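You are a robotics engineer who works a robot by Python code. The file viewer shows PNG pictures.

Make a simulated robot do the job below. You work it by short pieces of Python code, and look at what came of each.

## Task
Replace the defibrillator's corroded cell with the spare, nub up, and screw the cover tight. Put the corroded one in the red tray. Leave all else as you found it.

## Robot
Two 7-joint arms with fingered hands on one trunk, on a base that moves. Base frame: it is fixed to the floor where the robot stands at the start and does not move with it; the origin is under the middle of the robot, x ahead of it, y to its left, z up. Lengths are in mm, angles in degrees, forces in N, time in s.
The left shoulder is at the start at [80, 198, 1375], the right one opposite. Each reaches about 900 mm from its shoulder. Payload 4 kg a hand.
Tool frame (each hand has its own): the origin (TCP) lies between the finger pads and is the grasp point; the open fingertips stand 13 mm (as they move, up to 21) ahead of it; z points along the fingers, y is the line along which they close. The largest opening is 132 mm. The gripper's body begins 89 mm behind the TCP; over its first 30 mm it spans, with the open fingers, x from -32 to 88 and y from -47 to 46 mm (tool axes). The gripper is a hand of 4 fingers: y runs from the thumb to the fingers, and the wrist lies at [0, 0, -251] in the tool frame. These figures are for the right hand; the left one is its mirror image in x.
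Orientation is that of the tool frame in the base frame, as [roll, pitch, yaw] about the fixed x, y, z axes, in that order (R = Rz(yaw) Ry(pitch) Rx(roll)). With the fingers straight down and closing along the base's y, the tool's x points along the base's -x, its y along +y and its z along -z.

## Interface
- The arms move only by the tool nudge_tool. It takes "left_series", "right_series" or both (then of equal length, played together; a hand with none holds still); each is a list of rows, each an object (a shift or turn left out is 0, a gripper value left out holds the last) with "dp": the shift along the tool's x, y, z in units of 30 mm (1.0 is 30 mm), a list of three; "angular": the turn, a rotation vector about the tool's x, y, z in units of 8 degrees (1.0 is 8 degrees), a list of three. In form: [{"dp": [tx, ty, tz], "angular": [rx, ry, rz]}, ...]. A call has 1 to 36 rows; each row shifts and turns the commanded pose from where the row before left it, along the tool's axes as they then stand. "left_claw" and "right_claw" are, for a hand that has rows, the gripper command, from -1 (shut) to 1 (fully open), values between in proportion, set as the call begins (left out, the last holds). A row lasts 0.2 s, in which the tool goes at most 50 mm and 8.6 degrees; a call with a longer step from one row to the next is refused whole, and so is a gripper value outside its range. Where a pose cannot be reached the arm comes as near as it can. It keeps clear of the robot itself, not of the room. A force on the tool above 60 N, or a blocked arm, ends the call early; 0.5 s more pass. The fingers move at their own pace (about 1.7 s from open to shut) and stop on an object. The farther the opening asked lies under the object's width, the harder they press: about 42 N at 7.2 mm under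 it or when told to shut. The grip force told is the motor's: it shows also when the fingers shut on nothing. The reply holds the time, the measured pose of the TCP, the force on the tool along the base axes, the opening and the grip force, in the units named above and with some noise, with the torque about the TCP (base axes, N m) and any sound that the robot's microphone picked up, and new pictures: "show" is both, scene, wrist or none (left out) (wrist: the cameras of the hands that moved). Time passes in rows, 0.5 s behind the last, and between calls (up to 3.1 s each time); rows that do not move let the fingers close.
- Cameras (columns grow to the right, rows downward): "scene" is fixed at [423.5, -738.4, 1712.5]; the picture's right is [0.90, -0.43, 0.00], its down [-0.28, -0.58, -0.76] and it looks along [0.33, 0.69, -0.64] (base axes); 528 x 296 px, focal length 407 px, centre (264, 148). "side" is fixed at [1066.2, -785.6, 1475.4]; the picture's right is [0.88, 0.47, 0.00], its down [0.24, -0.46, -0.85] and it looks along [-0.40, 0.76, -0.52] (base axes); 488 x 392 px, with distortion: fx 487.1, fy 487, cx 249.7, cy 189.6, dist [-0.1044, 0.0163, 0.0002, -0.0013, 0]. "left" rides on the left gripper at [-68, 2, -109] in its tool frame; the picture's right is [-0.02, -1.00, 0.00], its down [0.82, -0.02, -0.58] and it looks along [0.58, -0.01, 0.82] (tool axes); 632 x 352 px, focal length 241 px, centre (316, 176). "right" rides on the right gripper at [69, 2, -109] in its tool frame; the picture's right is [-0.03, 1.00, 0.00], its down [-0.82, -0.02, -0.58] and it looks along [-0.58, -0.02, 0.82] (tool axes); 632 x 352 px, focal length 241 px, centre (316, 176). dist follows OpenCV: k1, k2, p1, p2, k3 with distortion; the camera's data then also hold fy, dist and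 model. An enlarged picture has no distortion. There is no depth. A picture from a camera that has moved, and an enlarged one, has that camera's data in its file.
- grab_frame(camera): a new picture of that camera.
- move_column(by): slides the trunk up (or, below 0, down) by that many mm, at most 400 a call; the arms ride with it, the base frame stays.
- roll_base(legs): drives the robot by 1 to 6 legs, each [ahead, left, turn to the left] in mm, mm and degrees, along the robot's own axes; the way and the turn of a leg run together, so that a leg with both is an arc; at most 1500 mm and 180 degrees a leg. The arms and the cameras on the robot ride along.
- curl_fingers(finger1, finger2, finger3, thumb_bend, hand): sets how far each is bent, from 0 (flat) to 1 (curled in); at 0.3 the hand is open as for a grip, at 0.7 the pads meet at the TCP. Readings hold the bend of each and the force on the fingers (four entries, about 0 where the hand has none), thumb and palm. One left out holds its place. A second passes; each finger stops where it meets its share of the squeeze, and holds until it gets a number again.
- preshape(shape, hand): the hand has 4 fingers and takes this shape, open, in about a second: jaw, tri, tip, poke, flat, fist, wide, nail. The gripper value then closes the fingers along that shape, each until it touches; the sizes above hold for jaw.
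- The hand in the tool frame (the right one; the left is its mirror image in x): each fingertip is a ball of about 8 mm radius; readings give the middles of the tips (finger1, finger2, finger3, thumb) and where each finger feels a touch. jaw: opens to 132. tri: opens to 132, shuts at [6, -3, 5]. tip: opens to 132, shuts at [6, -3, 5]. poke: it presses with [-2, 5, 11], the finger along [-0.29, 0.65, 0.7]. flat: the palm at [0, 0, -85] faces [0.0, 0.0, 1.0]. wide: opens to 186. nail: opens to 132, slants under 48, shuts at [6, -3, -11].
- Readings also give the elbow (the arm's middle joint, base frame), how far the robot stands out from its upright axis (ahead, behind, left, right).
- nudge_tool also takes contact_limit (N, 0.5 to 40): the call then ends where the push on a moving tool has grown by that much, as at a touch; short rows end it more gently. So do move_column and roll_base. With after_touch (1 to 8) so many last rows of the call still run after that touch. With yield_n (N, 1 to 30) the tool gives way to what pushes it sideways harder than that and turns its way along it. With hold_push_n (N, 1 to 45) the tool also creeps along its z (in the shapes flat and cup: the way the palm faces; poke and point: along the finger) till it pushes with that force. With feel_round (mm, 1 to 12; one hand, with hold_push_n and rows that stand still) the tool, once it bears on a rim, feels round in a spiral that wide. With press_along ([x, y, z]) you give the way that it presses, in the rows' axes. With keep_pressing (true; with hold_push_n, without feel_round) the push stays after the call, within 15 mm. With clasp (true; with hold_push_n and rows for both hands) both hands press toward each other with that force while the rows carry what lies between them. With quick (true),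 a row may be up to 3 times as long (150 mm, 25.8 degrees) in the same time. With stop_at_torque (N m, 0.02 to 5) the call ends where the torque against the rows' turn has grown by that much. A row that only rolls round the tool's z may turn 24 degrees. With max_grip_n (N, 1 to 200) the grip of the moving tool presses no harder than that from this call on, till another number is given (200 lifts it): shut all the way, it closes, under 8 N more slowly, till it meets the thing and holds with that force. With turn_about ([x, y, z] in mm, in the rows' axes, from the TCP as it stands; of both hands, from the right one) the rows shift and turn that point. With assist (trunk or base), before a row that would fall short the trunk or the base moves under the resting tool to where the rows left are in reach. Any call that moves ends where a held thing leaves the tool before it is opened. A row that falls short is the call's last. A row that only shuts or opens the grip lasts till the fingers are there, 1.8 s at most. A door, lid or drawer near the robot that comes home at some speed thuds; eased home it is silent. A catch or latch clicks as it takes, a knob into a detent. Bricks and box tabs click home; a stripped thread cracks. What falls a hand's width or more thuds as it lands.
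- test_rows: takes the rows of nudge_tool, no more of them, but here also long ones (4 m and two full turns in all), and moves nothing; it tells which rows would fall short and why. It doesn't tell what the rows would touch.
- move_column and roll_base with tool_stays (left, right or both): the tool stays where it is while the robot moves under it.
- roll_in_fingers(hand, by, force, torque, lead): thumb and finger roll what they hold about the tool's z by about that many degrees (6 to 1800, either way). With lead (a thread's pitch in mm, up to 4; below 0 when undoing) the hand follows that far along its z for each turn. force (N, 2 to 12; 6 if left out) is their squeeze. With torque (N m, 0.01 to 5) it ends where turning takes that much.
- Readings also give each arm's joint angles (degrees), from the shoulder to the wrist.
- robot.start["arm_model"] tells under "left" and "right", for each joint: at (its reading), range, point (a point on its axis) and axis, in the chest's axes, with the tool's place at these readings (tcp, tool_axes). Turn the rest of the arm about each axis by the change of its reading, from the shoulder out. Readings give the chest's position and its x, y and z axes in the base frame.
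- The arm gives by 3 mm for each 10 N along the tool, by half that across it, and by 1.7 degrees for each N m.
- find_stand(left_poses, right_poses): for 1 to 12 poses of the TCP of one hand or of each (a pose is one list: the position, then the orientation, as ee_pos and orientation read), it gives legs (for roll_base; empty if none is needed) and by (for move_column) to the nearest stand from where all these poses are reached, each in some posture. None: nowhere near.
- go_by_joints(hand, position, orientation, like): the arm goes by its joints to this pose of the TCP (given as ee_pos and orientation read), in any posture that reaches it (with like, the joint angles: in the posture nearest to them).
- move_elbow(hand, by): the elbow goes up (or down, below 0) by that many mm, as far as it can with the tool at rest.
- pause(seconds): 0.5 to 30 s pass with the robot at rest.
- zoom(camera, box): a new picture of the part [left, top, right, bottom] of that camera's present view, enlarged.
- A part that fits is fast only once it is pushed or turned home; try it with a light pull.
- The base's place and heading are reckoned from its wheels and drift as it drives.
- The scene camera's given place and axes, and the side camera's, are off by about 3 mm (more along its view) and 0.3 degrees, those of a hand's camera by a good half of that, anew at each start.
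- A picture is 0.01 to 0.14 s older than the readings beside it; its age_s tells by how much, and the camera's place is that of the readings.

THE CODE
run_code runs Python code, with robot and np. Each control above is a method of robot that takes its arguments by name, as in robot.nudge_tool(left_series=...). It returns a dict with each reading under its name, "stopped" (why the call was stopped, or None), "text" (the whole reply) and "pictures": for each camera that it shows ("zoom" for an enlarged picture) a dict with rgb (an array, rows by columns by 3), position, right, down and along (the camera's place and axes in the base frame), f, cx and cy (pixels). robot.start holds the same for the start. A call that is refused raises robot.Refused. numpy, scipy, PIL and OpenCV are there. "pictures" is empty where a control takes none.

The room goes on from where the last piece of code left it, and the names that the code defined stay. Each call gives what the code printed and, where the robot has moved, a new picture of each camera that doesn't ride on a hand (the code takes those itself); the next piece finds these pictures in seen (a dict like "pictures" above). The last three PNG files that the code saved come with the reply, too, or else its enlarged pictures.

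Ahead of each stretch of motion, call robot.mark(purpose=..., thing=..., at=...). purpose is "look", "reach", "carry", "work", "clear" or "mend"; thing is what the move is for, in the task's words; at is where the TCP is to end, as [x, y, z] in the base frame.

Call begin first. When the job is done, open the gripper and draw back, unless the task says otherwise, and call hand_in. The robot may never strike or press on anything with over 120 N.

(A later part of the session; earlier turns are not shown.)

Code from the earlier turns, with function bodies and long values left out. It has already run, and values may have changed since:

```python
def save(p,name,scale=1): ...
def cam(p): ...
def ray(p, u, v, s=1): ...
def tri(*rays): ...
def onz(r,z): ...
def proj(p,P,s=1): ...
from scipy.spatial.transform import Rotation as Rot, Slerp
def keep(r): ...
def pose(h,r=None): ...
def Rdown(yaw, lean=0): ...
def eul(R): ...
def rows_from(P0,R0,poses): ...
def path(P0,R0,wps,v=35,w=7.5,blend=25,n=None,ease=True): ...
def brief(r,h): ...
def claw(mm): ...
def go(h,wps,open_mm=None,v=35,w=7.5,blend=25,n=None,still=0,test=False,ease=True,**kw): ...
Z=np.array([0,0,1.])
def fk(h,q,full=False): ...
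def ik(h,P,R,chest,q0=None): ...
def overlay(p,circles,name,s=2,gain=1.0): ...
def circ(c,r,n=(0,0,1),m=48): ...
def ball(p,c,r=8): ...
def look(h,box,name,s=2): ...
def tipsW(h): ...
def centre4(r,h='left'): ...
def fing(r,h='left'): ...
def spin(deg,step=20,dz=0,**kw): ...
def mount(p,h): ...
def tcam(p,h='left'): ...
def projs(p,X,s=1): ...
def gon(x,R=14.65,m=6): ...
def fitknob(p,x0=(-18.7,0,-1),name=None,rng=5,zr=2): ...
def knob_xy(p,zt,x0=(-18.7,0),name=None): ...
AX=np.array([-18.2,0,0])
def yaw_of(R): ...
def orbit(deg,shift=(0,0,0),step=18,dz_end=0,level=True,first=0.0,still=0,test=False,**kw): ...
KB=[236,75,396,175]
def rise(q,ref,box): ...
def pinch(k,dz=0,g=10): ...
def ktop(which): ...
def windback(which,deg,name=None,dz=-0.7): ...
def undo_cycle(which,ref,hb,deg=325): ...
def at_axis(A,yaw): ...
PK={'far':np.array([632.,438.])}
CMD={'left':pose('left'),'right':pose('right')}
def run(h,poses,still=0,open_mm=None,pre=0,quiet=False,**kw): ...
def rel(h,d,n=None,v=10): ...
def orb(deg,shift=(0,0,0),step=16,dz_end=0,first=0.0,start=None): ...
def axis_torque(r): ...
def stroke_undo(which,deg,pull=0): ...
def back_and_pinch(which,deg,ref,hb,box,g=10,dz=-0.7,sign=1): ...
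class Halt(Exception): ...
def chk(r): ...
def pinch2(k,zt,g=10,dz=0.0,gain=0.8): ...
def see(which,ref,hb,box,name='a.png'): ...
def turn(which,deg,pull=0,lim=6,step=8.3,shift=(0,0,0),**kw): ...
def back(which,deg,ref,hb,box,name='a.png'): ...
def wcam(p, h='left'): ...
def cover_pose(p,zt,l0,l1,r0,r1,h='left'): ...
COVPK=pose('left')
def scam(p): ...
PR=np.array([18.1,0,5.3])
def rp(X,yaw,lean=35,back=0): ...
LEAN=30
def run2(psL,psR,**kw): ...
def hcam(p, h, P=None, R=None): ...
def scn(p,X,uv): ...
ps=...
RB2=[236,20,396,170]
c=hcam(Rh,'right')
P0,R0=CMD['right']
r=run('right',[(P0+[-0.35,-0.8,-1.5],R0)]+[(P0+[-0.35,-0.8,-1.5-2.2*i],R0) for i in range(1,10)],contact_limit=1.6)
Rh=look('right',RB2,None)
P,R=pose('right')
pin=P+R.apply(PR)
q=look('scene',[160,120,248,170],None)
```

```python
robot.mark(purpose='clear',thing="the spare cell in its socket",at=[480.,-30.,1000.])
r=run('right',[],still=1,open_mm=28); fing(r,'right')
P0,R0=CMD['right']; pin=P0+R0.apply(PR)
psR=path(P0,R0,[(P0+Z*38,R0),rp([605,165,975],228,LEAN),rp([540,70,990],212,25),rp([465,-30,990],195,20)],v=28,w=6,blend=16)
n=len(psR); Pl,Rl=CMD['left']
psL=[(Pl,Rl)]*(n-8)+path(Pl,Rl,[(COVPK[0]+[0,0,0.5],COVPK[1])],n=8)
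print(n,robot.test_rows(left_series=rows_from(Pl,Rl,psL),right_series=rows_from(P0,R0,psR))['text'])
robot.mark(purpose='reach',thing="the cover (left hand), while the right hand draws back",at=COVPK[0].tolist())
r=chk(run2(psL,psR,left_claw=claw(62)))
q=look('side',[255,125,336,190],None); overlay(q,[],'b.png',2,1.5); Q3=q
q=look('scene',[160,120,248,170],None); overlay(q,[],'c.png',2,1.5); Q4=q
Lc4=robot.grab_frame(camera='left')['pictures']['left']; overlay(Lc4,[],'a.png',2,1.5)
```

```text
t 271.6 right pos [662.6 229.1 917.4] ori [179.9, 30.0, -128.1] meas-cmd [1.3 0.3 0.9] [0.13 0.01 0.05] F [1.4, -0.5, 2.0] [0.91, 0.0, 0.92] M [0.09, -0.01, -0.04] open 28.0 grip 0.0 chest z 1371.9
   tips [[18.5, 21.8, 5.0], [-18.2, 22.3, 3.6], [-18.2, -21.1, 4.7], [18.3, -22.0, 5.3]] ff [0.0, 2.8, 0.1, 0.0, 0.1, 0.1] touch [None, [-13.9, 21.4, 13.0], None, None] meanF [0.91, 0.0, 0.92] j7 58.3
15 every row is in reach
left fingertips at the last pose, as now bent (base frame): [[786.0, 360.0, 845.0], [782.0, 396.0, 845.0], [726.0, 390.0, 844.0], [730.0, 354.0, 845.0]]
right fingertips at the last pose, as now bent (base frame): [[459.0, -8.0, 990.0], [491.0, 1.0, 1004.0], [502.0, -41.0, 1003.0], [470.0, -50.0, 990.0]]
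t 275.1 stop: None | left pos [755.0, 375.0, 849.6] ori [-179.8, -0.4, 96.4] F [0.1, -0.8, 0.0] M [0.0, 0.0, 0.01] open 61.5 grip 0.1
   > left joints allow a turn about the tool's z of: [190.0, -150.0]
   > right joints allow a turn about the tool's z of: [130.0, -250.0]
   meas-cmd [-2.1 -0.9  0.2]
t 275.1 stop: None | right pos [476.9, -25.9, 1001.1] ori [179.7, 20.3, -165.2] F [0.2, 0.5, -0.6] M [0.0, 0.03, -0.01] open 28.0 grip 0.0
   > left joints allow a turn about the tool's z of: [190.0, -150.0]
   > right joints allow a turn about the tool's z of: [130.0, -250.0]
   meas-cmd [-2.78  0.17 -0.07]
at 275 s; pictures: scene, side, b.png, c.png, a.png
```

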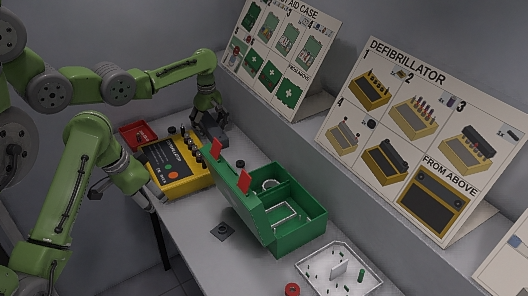

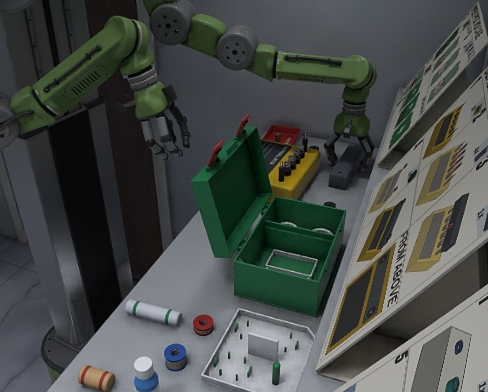

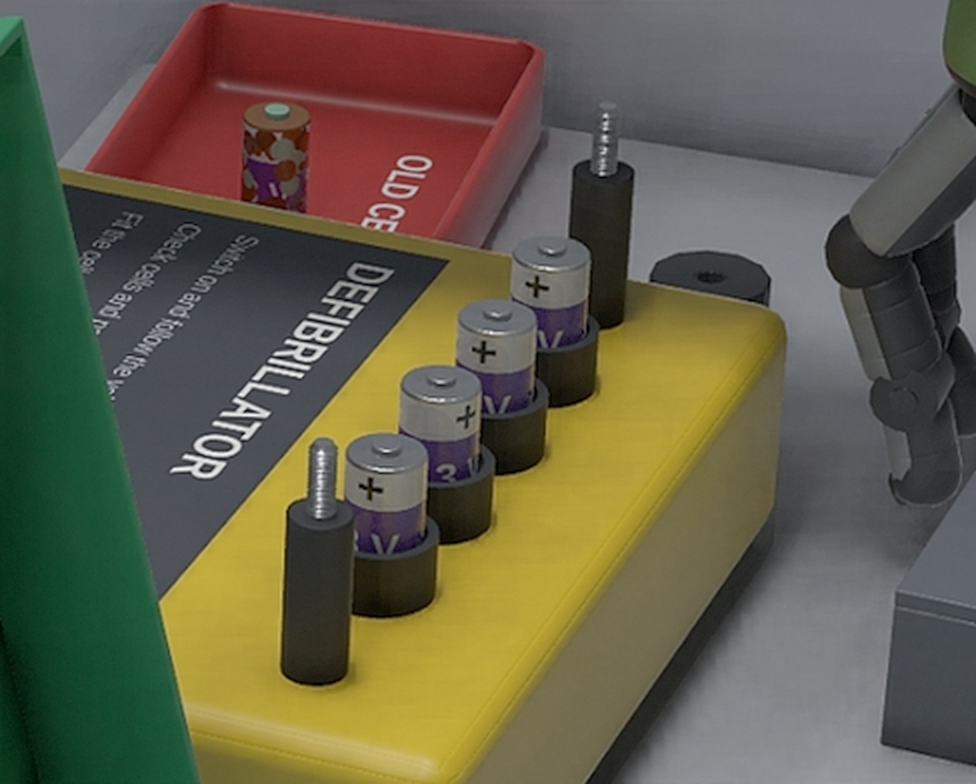

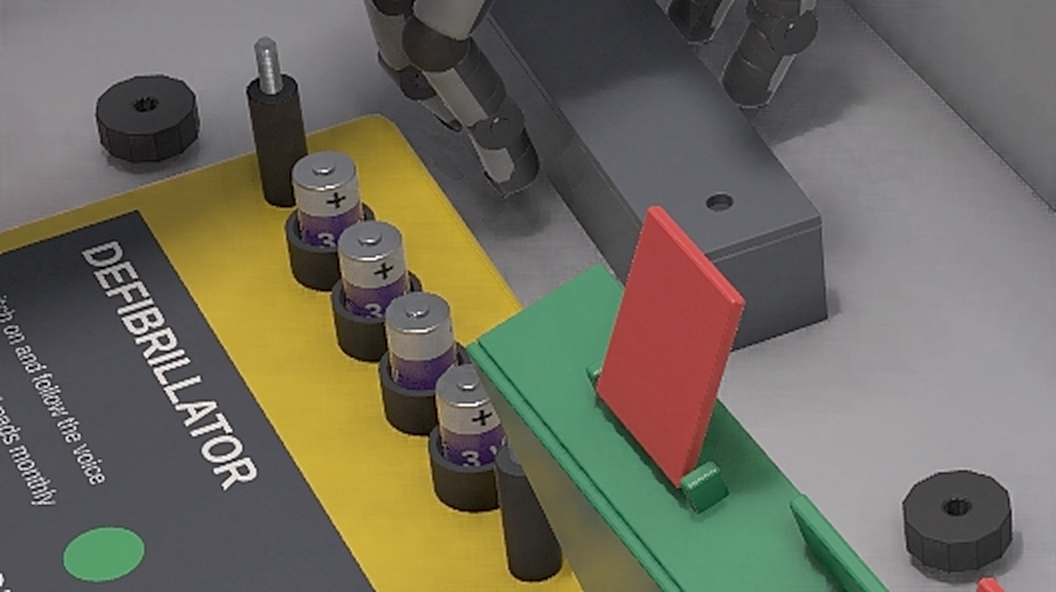

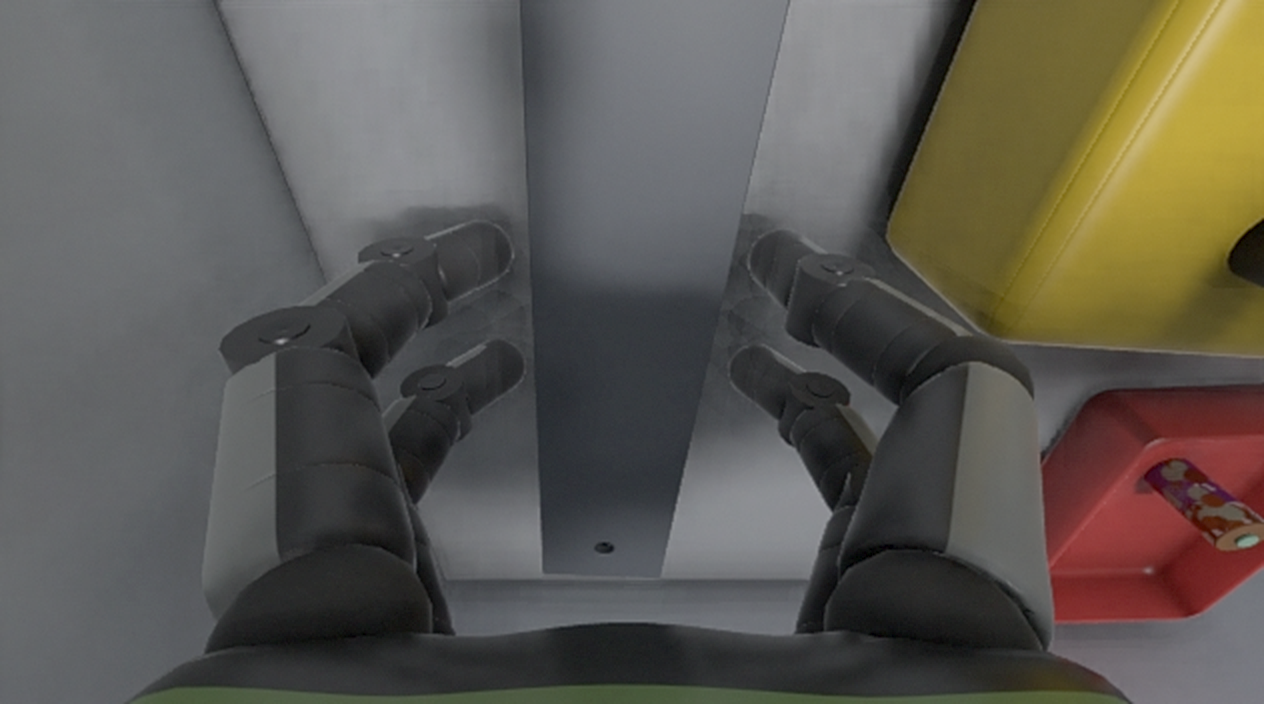

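```python
robot.mark(purpose='work',thing="grip the cover",at=COVPK[0].tolist())
r=run('left',rel('left',[-1.0,1.0,0.4],n=1),still=7,left_claw=-1,max_grip_n=18); fing(r)
CE=[250,240,356,305]
pe=look('left',CE,None); overlay(pe,[],'a.png',2,2.0)
pn=look('left',[236,0,416,100],None); overlay(pn,[],'b.png',2,1.6)
```

```text
t 277.4 left pos [756.3 374.6 849.2] ori [-179.8, -0.4, 96.4] meas-cmd [-1.9  -0.42  0.21] [0.2  0.02 0.1 ] F [0.7, -1.3, 1.4] [0.0, -0.11, 0.06] M [0.0, 0.03, -0.02] open 40.1 grip 17.9 chest z 1371.2
   tips [[-17.9, 27.7, 4.7], [18.2, 28.3, 5.9], [18.3, -26.4, 5.5], [-18.3, -28.5, 4.6]] ff [15.5, 16.1, 15.6, 0.0, 16.0, 0.0] touch [[-17.7, 22.9, 4.1], [18.6, 24.7, 4.9], [18.8, -22.7, 4.7], [-18.7, -24.0, 5.1]] meanF [0.0, -0.11, 0.06] j7 20.3
at 277 s; pictures: scene, side, a.png, b.png
```

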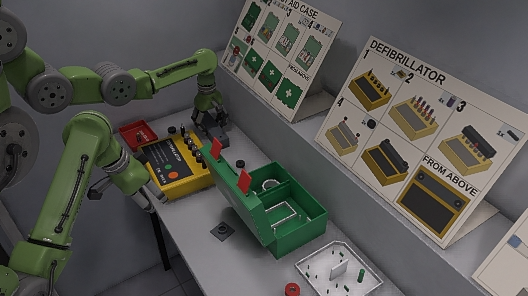

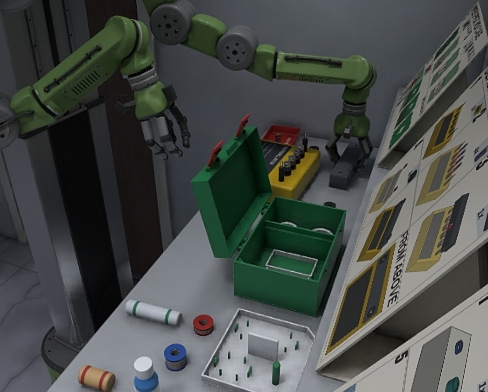

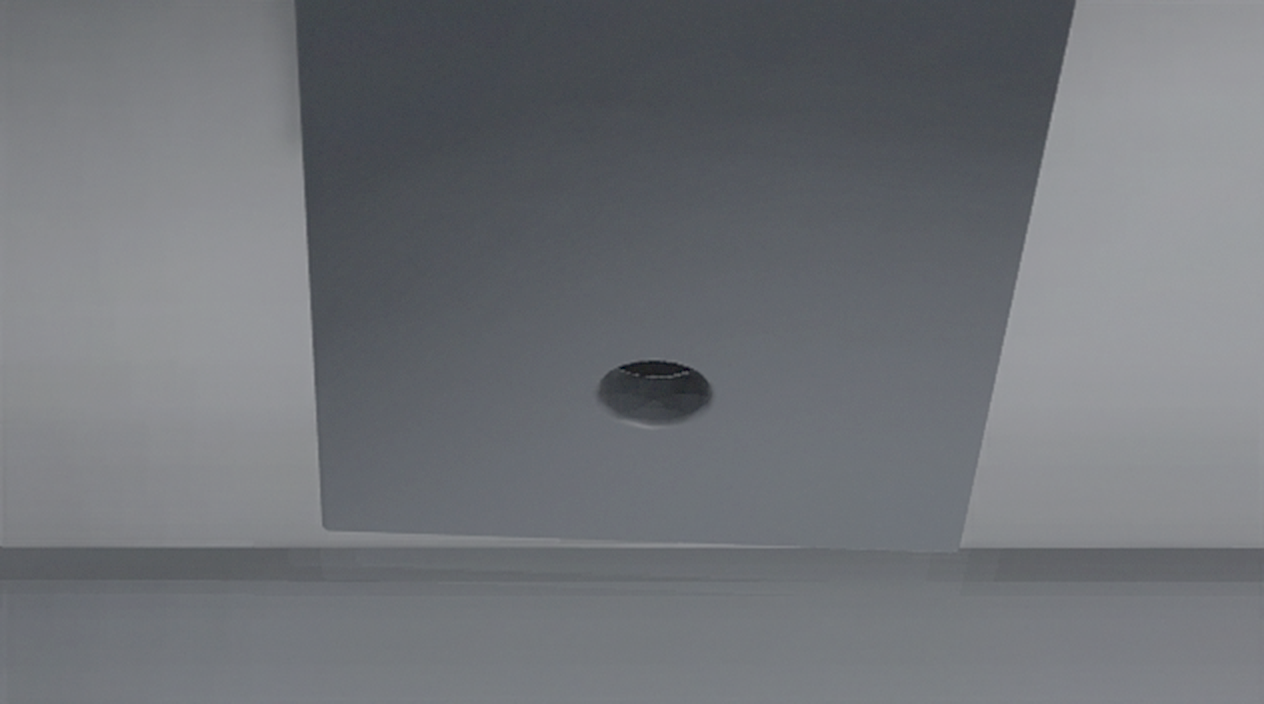

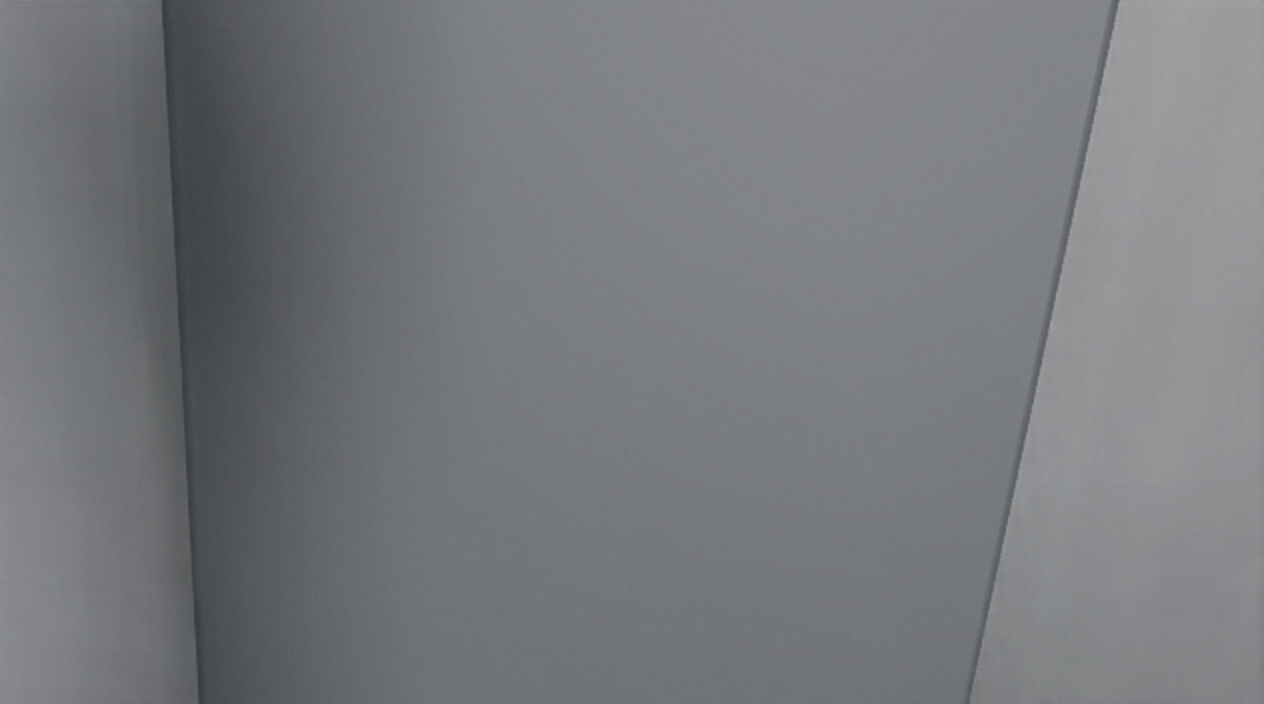

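```python
def cover_in_hand(pe,pn,uv_e,uv_n,hole,zt=-9.8):
    e=[onz(ray(tcam(pe),*x,2),zt) for x in uv_e]; n_=[onz(ray(tcam(pn),*x,2),zt) for x in uv_n]; h=onz(ray(tcam(pe),*hole,2),zt)
    mf=(e[0]+e[1])/2; mn=(n_[0]+n_[1])/2; d=(mf-mn)/np.linalg.norm(mf-mn); nrm=np.array([-d[1],d[0],0])
    print('widths',np.linalg.norm(e[0]-e[1]),abs((n_[0]-n_[1])@nrm),'hole',h,'end',mf)
    return h-87*d,np.degrees(np.arctan2(d[1],d[0]))
cen,a=cover_in_hand(pe,pn,[(322,530),(960,552)],[(162,0),(1120,0)],(655,394)); print(cen,a)
STN,STF=np.array([657.7,146.9]),np.array([647.2,320.6]); SC=(STN+STF)/2+[0.2,-0.3]; SY=93.45
P,R=pose('left'); P0,R0=CMD['left']; off=np.array([-1.6,-0.6,0.2])
R1=Rot.from_euler('z',SY+a-yaw_of(R),degrees=True)*R0
T=np.r_[SC,0]-R1.apply([cen[0],cen[1],0])-off; T[2]=932; print(T,yaw_of(R1))
robot.mark(purpose='carry',thing="the cover, back onto its studs",at=[T[0],T[1],910.])
ps=path(P0,R0,[(P0+Z*125,R0),(np.r_[T[:2],982],R1),(np.r_[T[:2],969],R1)],v=24,blend=14)
print(np.array([p[0] for p in ps]).round())
```

```text
widths 44.380406551514305 45.095147575938384 hole [88.28  4.69 -9.8 ] end [106.03   5.59  -9.8 ]
[ 1.38  0.52 -9.8 ] 2.748697282321923
[653.88 232.62 932.  ] 96.09869728232192
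[[758. 375. 857.]
 [758. 375. 874.]
 [758. 375. 896.]
 [758. 375. 918.]
 [758. 375. 940.]
 [758. 375. 962.]
 [752. 367. 974.]
 [739. 349. 975.]
 [726. 331. 976.]
 [713. 313. 977.]
 [700. 295. 978.]
 [687. 277. 979.]
 [673. 259. 981.]
 [660. 241. 981.]
 [654. 233. 976.]
 [654. 233. 969.]]
at 277 s; pictures: none, as the robot has not moved
```

```python
ps=path(P0,R0,[(P0+Z*125,R0),(np.r_[T[:2],984],R1),(np.r_[T[:2],928.5],R1)],v=21,blend=12)
print(np.array([p[0] for p in ps]).round()[-8:])
r=chk(run('left',ps,still=1)); fing(r)
Qa=look('side',[255,125,336,190],None); Qb=look('scene',[160,120,248,170],None)
def vline(p,uv,z0,dzs):
    X=onz(ray(p,*uv,2),z0); return [X+Z*d for d in dzs]
top=pose('left')[0][2]+9.8; print('top',top)
overlay(Qa,[(circ(vline(Qa,uv,932,[top-932])[0],4),(255,255,0)) for uv in ((322,442),(607,105))],'a.png',2,1.6)
overlay(Qb,[(circ(vline(Qb,uv,932,[top-932])[0],4),(255,255,0)) for uv in ((264,41),)],'b.png',2,1.6)
Lc5=robot.grab_frame(camera='left')['pictures']['left']; overlay(Lc5,[],'c.png',2,1.5)
```

```text
[[692. 284. 980.]
 [680. 268. 981.]
 [668. 253. 983.]
 [658. 238. 983.]
 [654. 233. 969.]
 [654. 233. 950.]
 [654. 233. 935.]
 [654. 233. 928.]]
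t 281.8 left pos [654.  231.3 929.4] ori [-179.7, -0.4, 96.4] meas-cmd [ 0.12 -1.32  0.9 ] [0.19 0.12 0.3 ] F [0.1, 0.4, -0.9] None M [-0.02, 0.02, -0.01] open 40.1 grip 18.0 chest z 1367.6
   tips [[-17.9, 27.7, 4.7], [18.2, 28.3, 5.9], [18.3, -26.4, 5.5], [-18.3, -28.5, 4.6]] ff [15.6, 17.2, 16.5, 0.0, 16.5, 0.0] touch [[-18.0, 23.0, 4.8], [19.1, 24.2, 4.6], [18.7, -22.2, 5.1], [-19.1, -22.2, 4.5]] meanF None j7 48.3
top 939.1999999999999
at 282 s; pictures: scene, side, a.png, b.png, c.png
```

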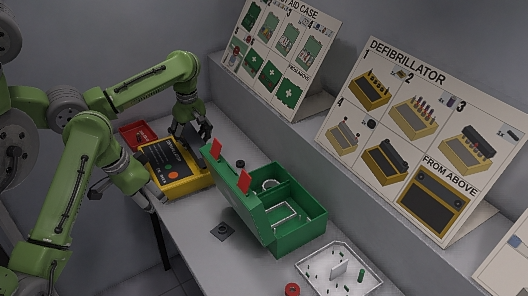

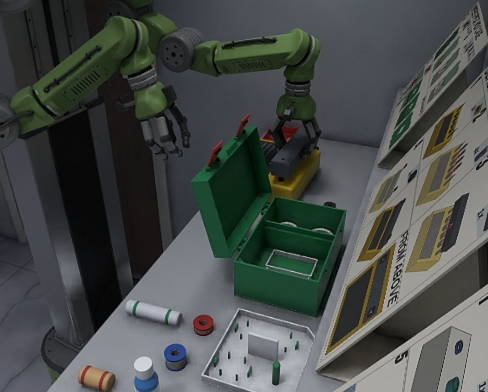

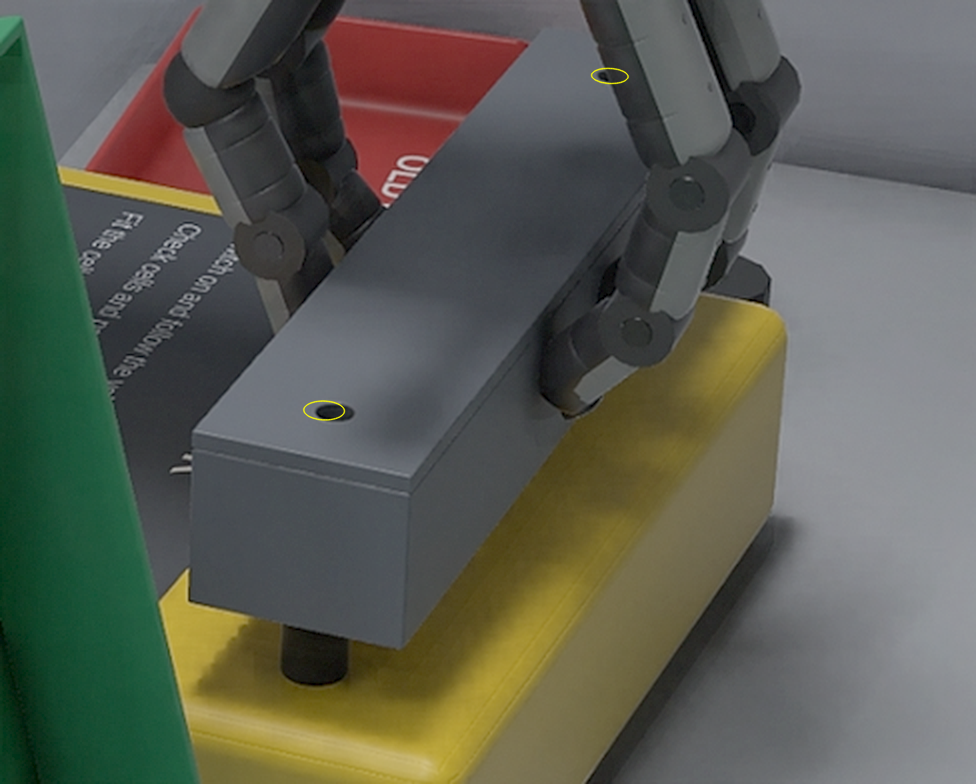

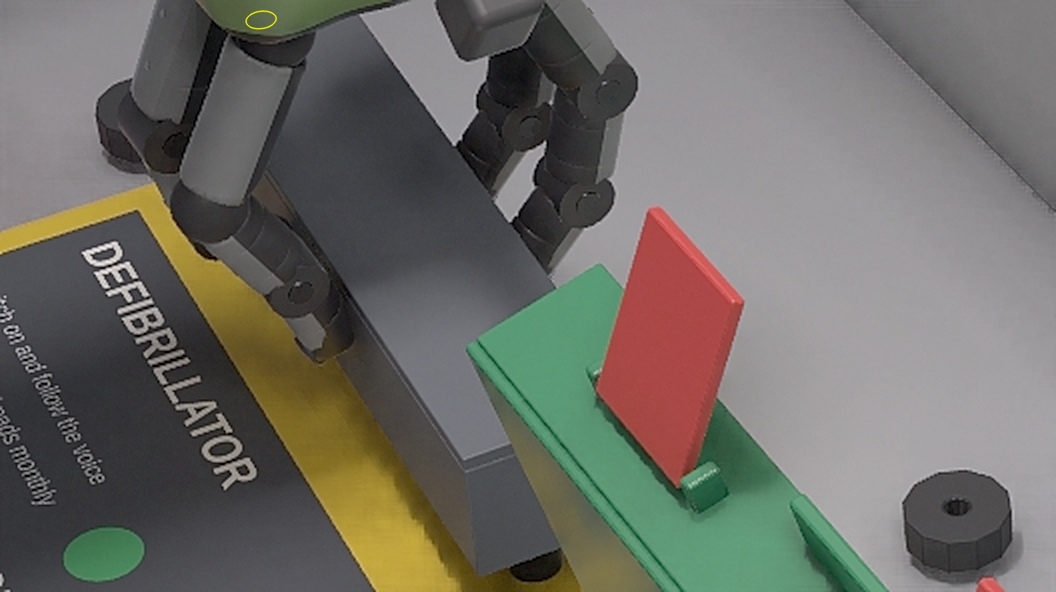

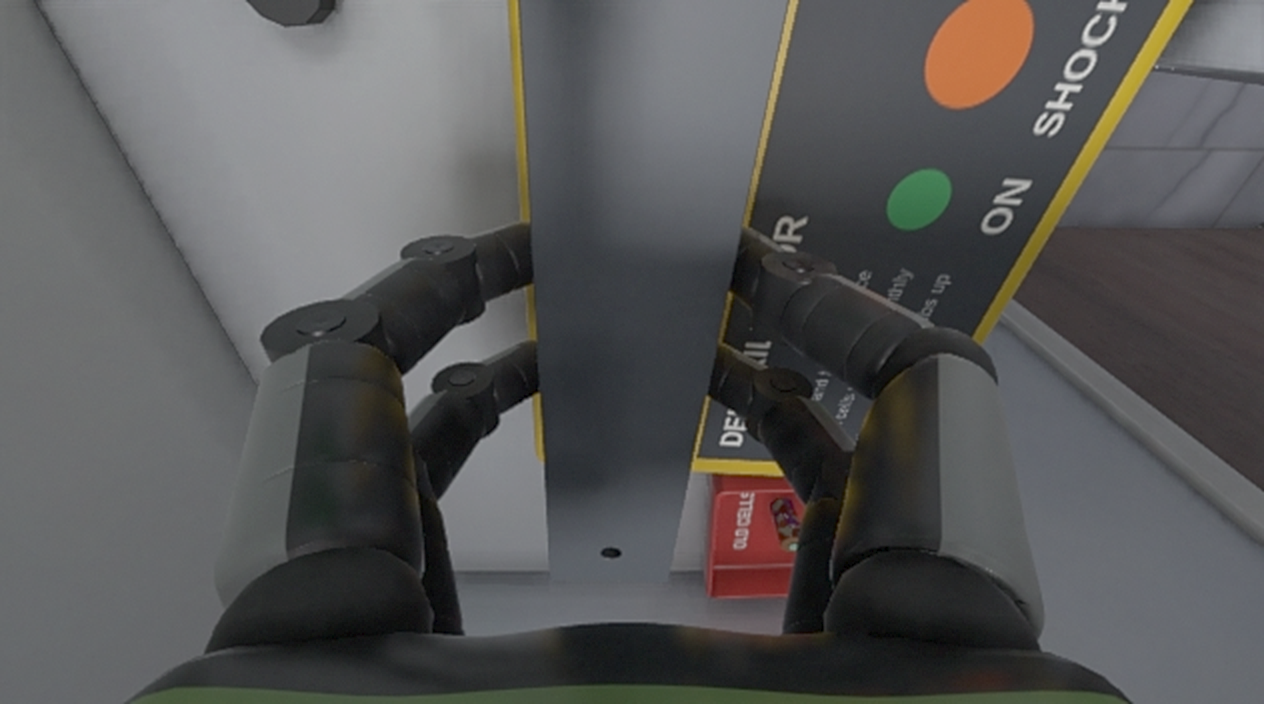

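```python
P0,R0=CMD['left']; R1=Rot.from_euler('z',-0.33,degrees=True)*R0; P1=P0+[-1.8,-0.1,0]
r=run('left',[(P1-Z*0.5,R1),(P1-Z*1.5,R1)]+[(P1-Z*(1.5+2.2*i),R1) for i in range(1,11)],contact_limit=3.5); fing(r)
Qa=look('side',[255,125,336,190],None); overlay(Qa,[],'a.png',2,1.6)
Qb=look('scene',[160,120,248,170],None); overlay(Qb,[],'b.png',2,1.6)
pe=look('left',CE,None); overlay(pe,[],'c.png',2,2.0)
```

```text
t 284.9 left pos [651.3 230.2 909.1] ori [-179.6, -0.4, 96.0] meas-cmd [0. 0. 0.] [0. 0. 0.] F [1.6, 0.0, -1.0] None M [-0.03, 0.01, 0.02] open 40.1 grip 18.6 chest z 1367.6
   > stopped in row 12 (left hand): the force on the tool changed by as much as was asked; the commanded pose now lies on the row's line, as far along as the tool got
   tips [[-17.9, 27.7, 4.7], [18.2, 28.3, 5.9], [18.3, -26.4, 5.5], [-18.3, -28.5, 4.6]] ff [16.5, 17.8, 16.4, 0.1, 16.4, 0.1] touch [[-18.8, 22.7, 5.3], [19.2, 24.0, 5.7], [17.8, -21.7, 5.1], [-18.8, -23.4, 4.4]] meanF None j7 45.8
at 285 s; pictures: scene, side, a.png, b.png, c.png
```

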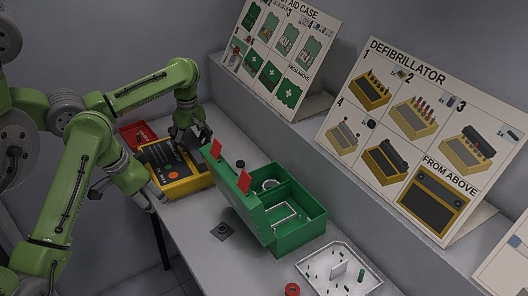

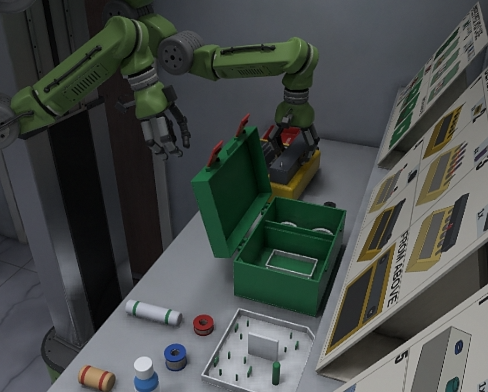

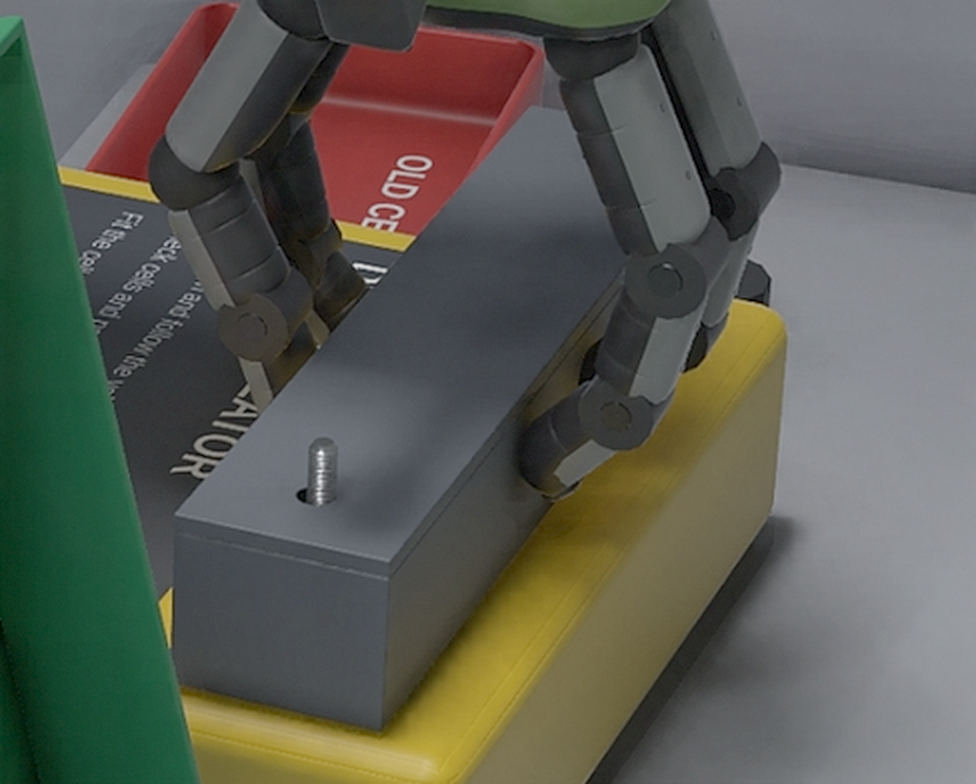

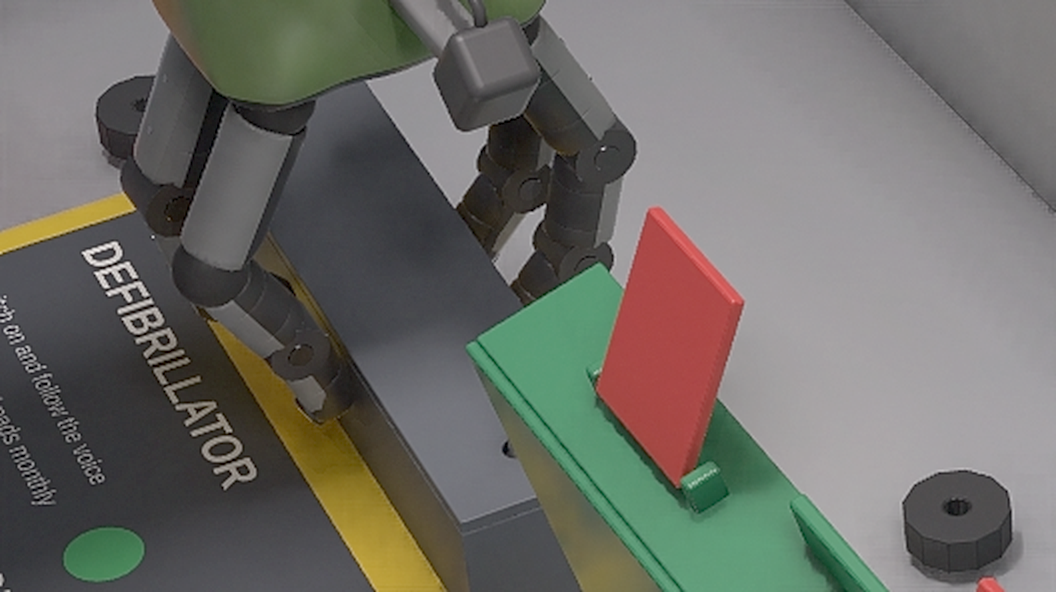

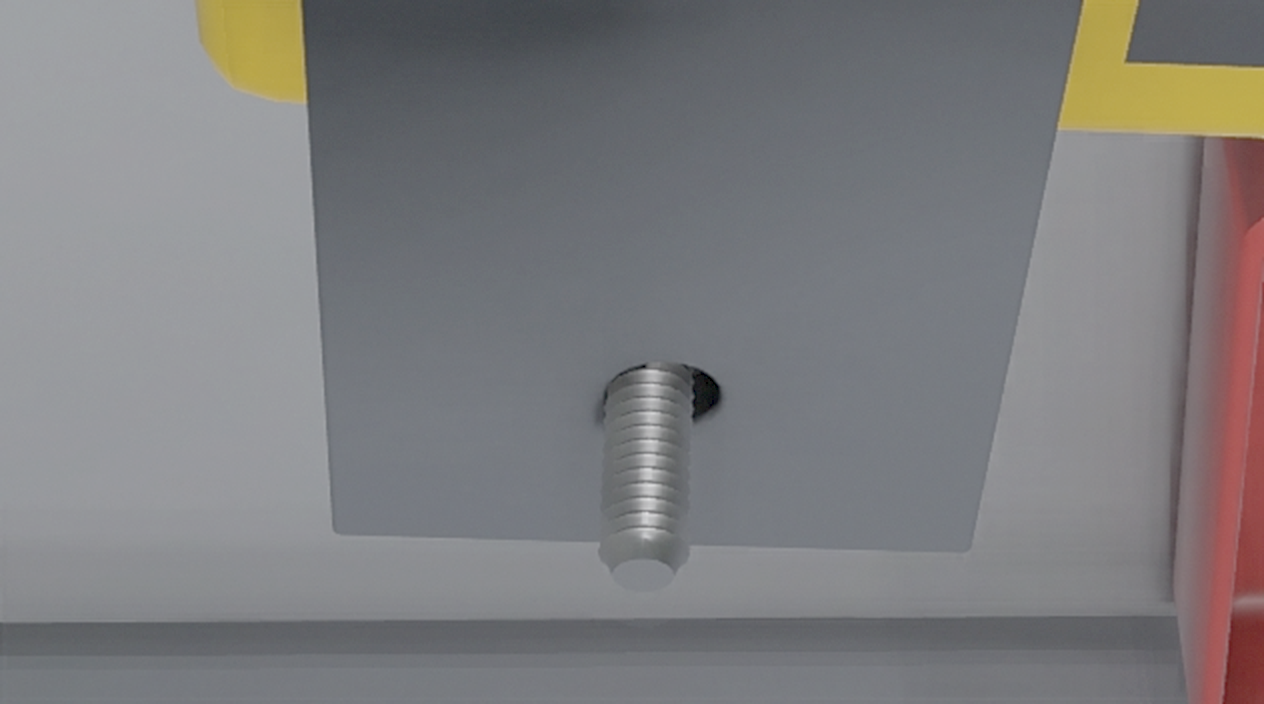

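```python
robot.mark(purpose='clear',thing="the cover on its studs",at=[651.,230.,960.])
r=run('left',[],still=1,open_mm=60)
pe=look('left',CE,None); overlay(pe,[],'c.png',2,2.0)
Qa=look('side',[255,125,336,190],None); overlay(Qa,[],'b.png',2,1.6)
CMD['left']=pose('left'); P0,R0=CMD['left']
robot.mark(purpose='reach',thing="near knob nut on the table",at=at_axis([*PK['near'][:2],835.5],186)[0].tolist())
ps=path(P0,R0,[(P0+Z*45,R0),(P0+[50,-15,60],Rdown(125)),at_axis([780,172,940],178),at_axis([*PK['near'][:2],862],186)],v=26,w=8,blend=16)
print(len(ps),robot.test_rows(left_series=rows_from(P0,R0,ps))['text'])
r=chk(run('left',ps[:4]+ps[4:],still=1))
p=look('left',[246,60,386,150],None); P,R=pose('left'); zt=P[2]-835.4
k,ph,zf=knob_xy(p,zt,name='a.png'); print(k,ph,zf,P+R.apply(k))
```

```text
t 286.1 left pos [650.8 230.7 908.9] ori [-179.6, -0.4, 96.0] meas-cmd [-0.5  0.5 -0.2] [0. 0. 0.] F [0.2, -0.4, -0.1] [0.46, 0.07, -0.12] M [0.0, -0.01, 0.0] open 59.5 grip 0.1 chest z 1367.6
17 every row is in reach
left fingertips at the last pose, as now bent (base frame): [[777.0, 206.0, 856.0], [742.0, 202.0, 857.0], [749.0, 127.0, 856.0], [785.0, 131.0, 857.0]]
t 290.1 left pos [761.9 167.  863.1] ori [-179.8, 0.2, -174.4] meas-cmd [-0.49  0.72  1.1 ] [-0.18 -0.22 -0.4 ] F [0.5, -0.2, 0.3] None M [-0.02, -0.02, -0.01] open 59.7 grip 0.0 chest z 1370.4
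[-19.06  -0.2   27.7 ] 8.211331732397714 28.46356483480444 [780.99 168.58 835.47]
at 290 s; pictures: scene, side, c.png, b.png, a.png
```

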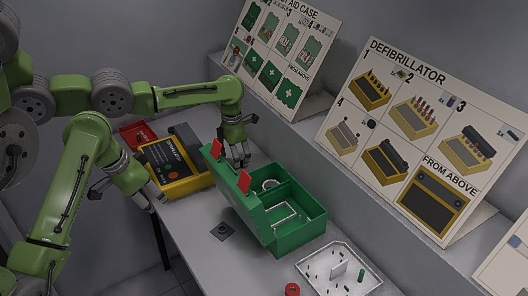

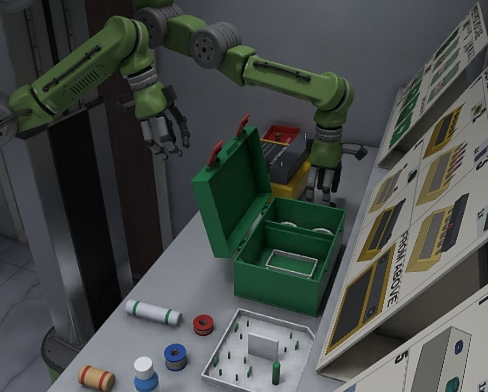

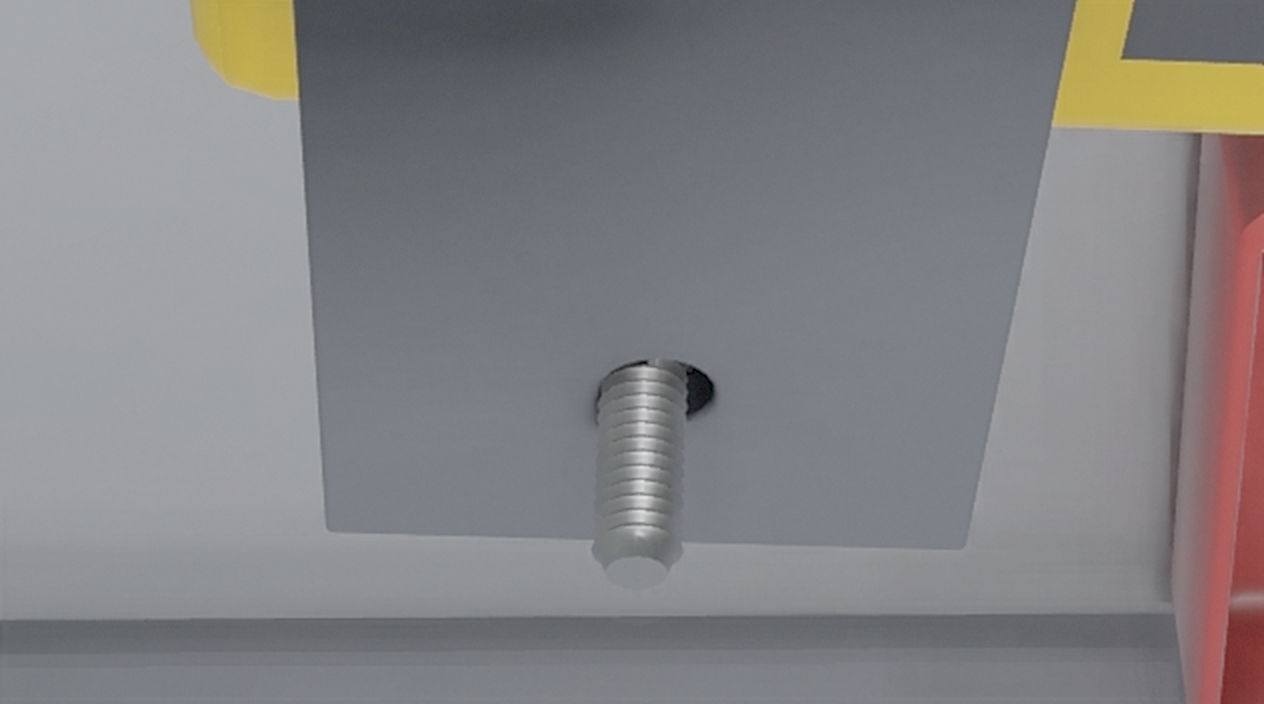

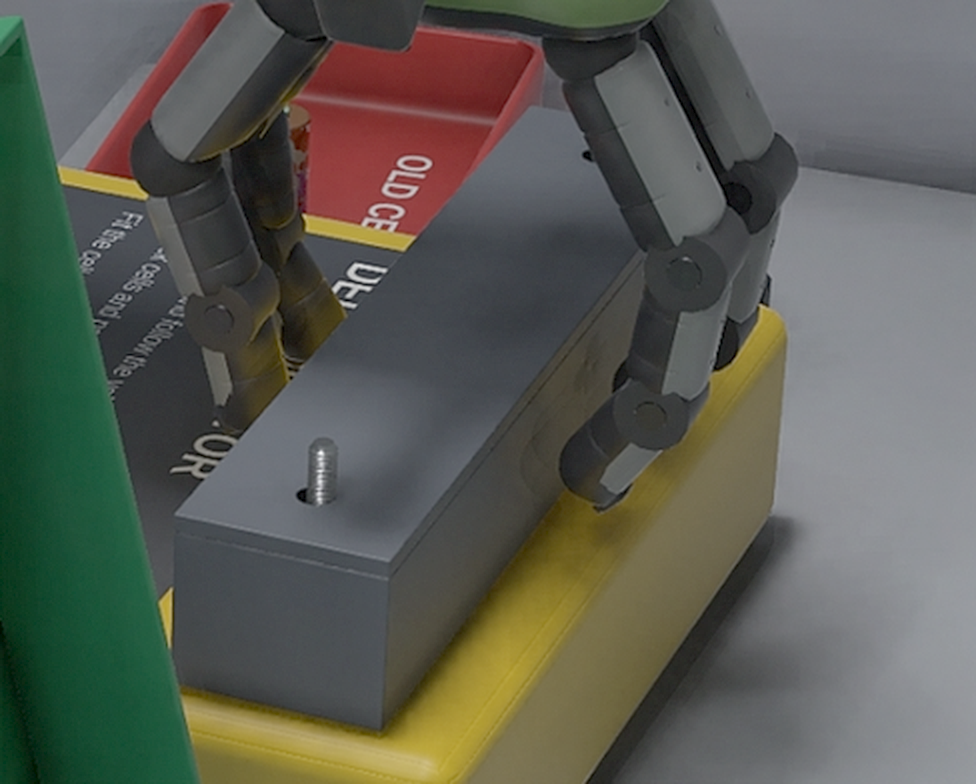

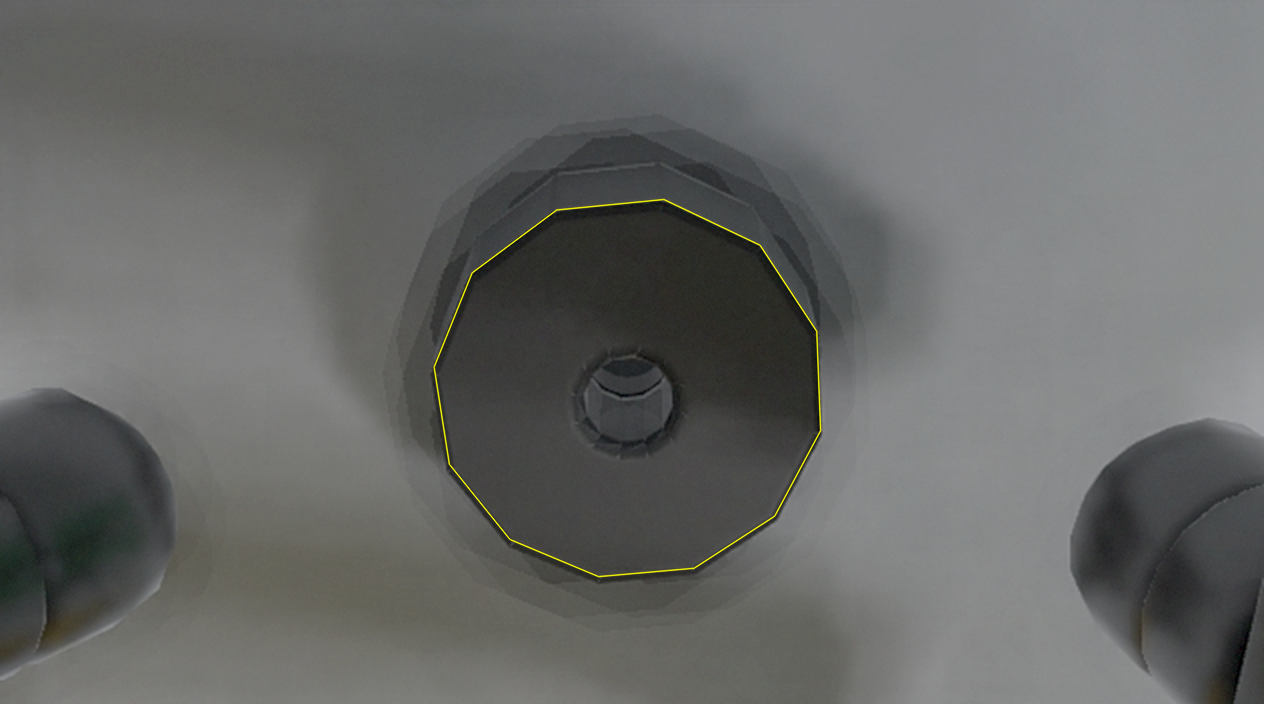

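```python
P0,R0=CMD['left']; A=P0+R0.apply([k[0],k[1],0]); R1=Rot.from_euler('z',5,degrees=True)*R0
tg=A-R1.apply(AX)-Z*27.0
r=chk(run('left',path(P0,R0,[(tg+Z*10,R1),(tg,R1)],v=8,blend=4),open_mm=40,contact_limit=3))
p=look('left',KB,None); P,R=pose('left'); zt=P[2]-835.4; k,ph,zf=knob_xy(p,zt); print(k,ph,zf)
robot.mark(purpose='work',thing="pinch the near knob nut",at=P.tolist())
r=pinch2(k,zt,g=9,dz=0.3,gain=1); r=run('left',[],still=1); fing(r)
robot.mark(purpose='carry',thing="near knob nut, onto its stud",at=at_axis([*STN,940],190)[0].tolist())
P0,R0=CMD['left']; off=pose('left')[0]-P0
ps=path(P0,R0,[(P0+Z*70,R0),(P0+[-25,-3,150],R0),(np.r_[STN,1004]-R0.apply(AX)-off,R0)],v=26,blend=18)
print(robot.test_rows(left_series=rows_from(P0,R0,ps))['text'])
r=chk(run('left',ps,still=1)); fing(r)
pk=look('left',[236,20,396,175],None); print(knob_xy(pk,0.3,name='a.png'))
Qa=look('side',[245,105,340,190],None); overlay(Qa,[],'b.png',2,1.6)
```

```text
t 291.9 left pos [763.9 164.5 837.4] ori [179.8, 0.1, -169.2] meas-cmd [ 0.4  -0.11  2.4 ] [ 0.22 -0.06 -0.2 ] F [-0.6, 1.2, 0.2] None M [0.01, 0.02, 0.01] open 41.2 grip 0.0 chest z 1370.4
[-20.72   5.08   2.  ] 21.00542125793099 4.422440132476227
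t 293.9 left pos [765.9 167.8 835.1] ori [179.9, 0.1, -169.2] meas-cmd [ 0.5  -0.24  1.12] [ 0.12 -0.08 -0.2 ] F [-0.2, -0.4, -0.1] [-0.02, -0.16, -0.27] M [-0.01, -0.01, 0.02] open 10.7 grip 3.9 chest z 1370.4
t 295.0 left pos [766.1 168.1 834.8] ori [179.9, 0.1, -169.2] meas-cmd [0.7  0.06 0.82] [ 0.12 -0.08 -0.2 ] F [0.4, -0.1, 1.4] [0.02, 0.09, 0.17] M [0.01, 0.01, 0.03] open 10.2 grip 4.3 chest z 1370.4
   tips [[-17.9, 27.0, 5.0], [17.0, 5.8, 5.2], [17.6, -6.3, 4.6], [-17.7, -10.9, 4.6]] ff [3.1, 0.1, 0.0, 0.1, 3.1, 0.1] touch [[-16.5, 21.1, 7.0], None, None, [-15.2, -4.2, 4.8]] meanF [0.02, 0.09, 0.17] j7 133.7
every row is in reach
left fingertips at the last pose, as now bent (base frame): [[652.0, 173.0, 998.0], [621.0, 146.0, 998.0], [623.0, 134.0, 998.0], [659.0, 136.0, 998.0]]
t 296.1 left pos [765.9 166.9 871.8] ori [179.9, 0.2, -169.2] meas-cmd [0. 0. 0.] [0. 0. 0.] F [0.7, 0.7, 0.7] None M [0.01, -0.03, 0.0] open 0.0 grip 0.0 chest z 1370.2
   > stopped in row 4 (left hand): the held thing left the tool; the commanded pose is now the measured one
Traceback (most recent call last):
  File "code82", line 12, in <module>
    r=chk(run('left',ps,still=1)); fing(r)
  File "code46", line 4, in chk
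    if r['stopped'] or 'out of reach' in r['text']: raise Halt(r['stopped'] or 'reach')
                                                    ^^^^^^^^^^^^^^^^^^^^^^^^^^^^^^^^^^^
Halt: stopped in row 4 (left hand): the held thing left the tool; the commanded pose is now the measured one
at 296 s; pictures: scene, side, 328_zoom.png
```

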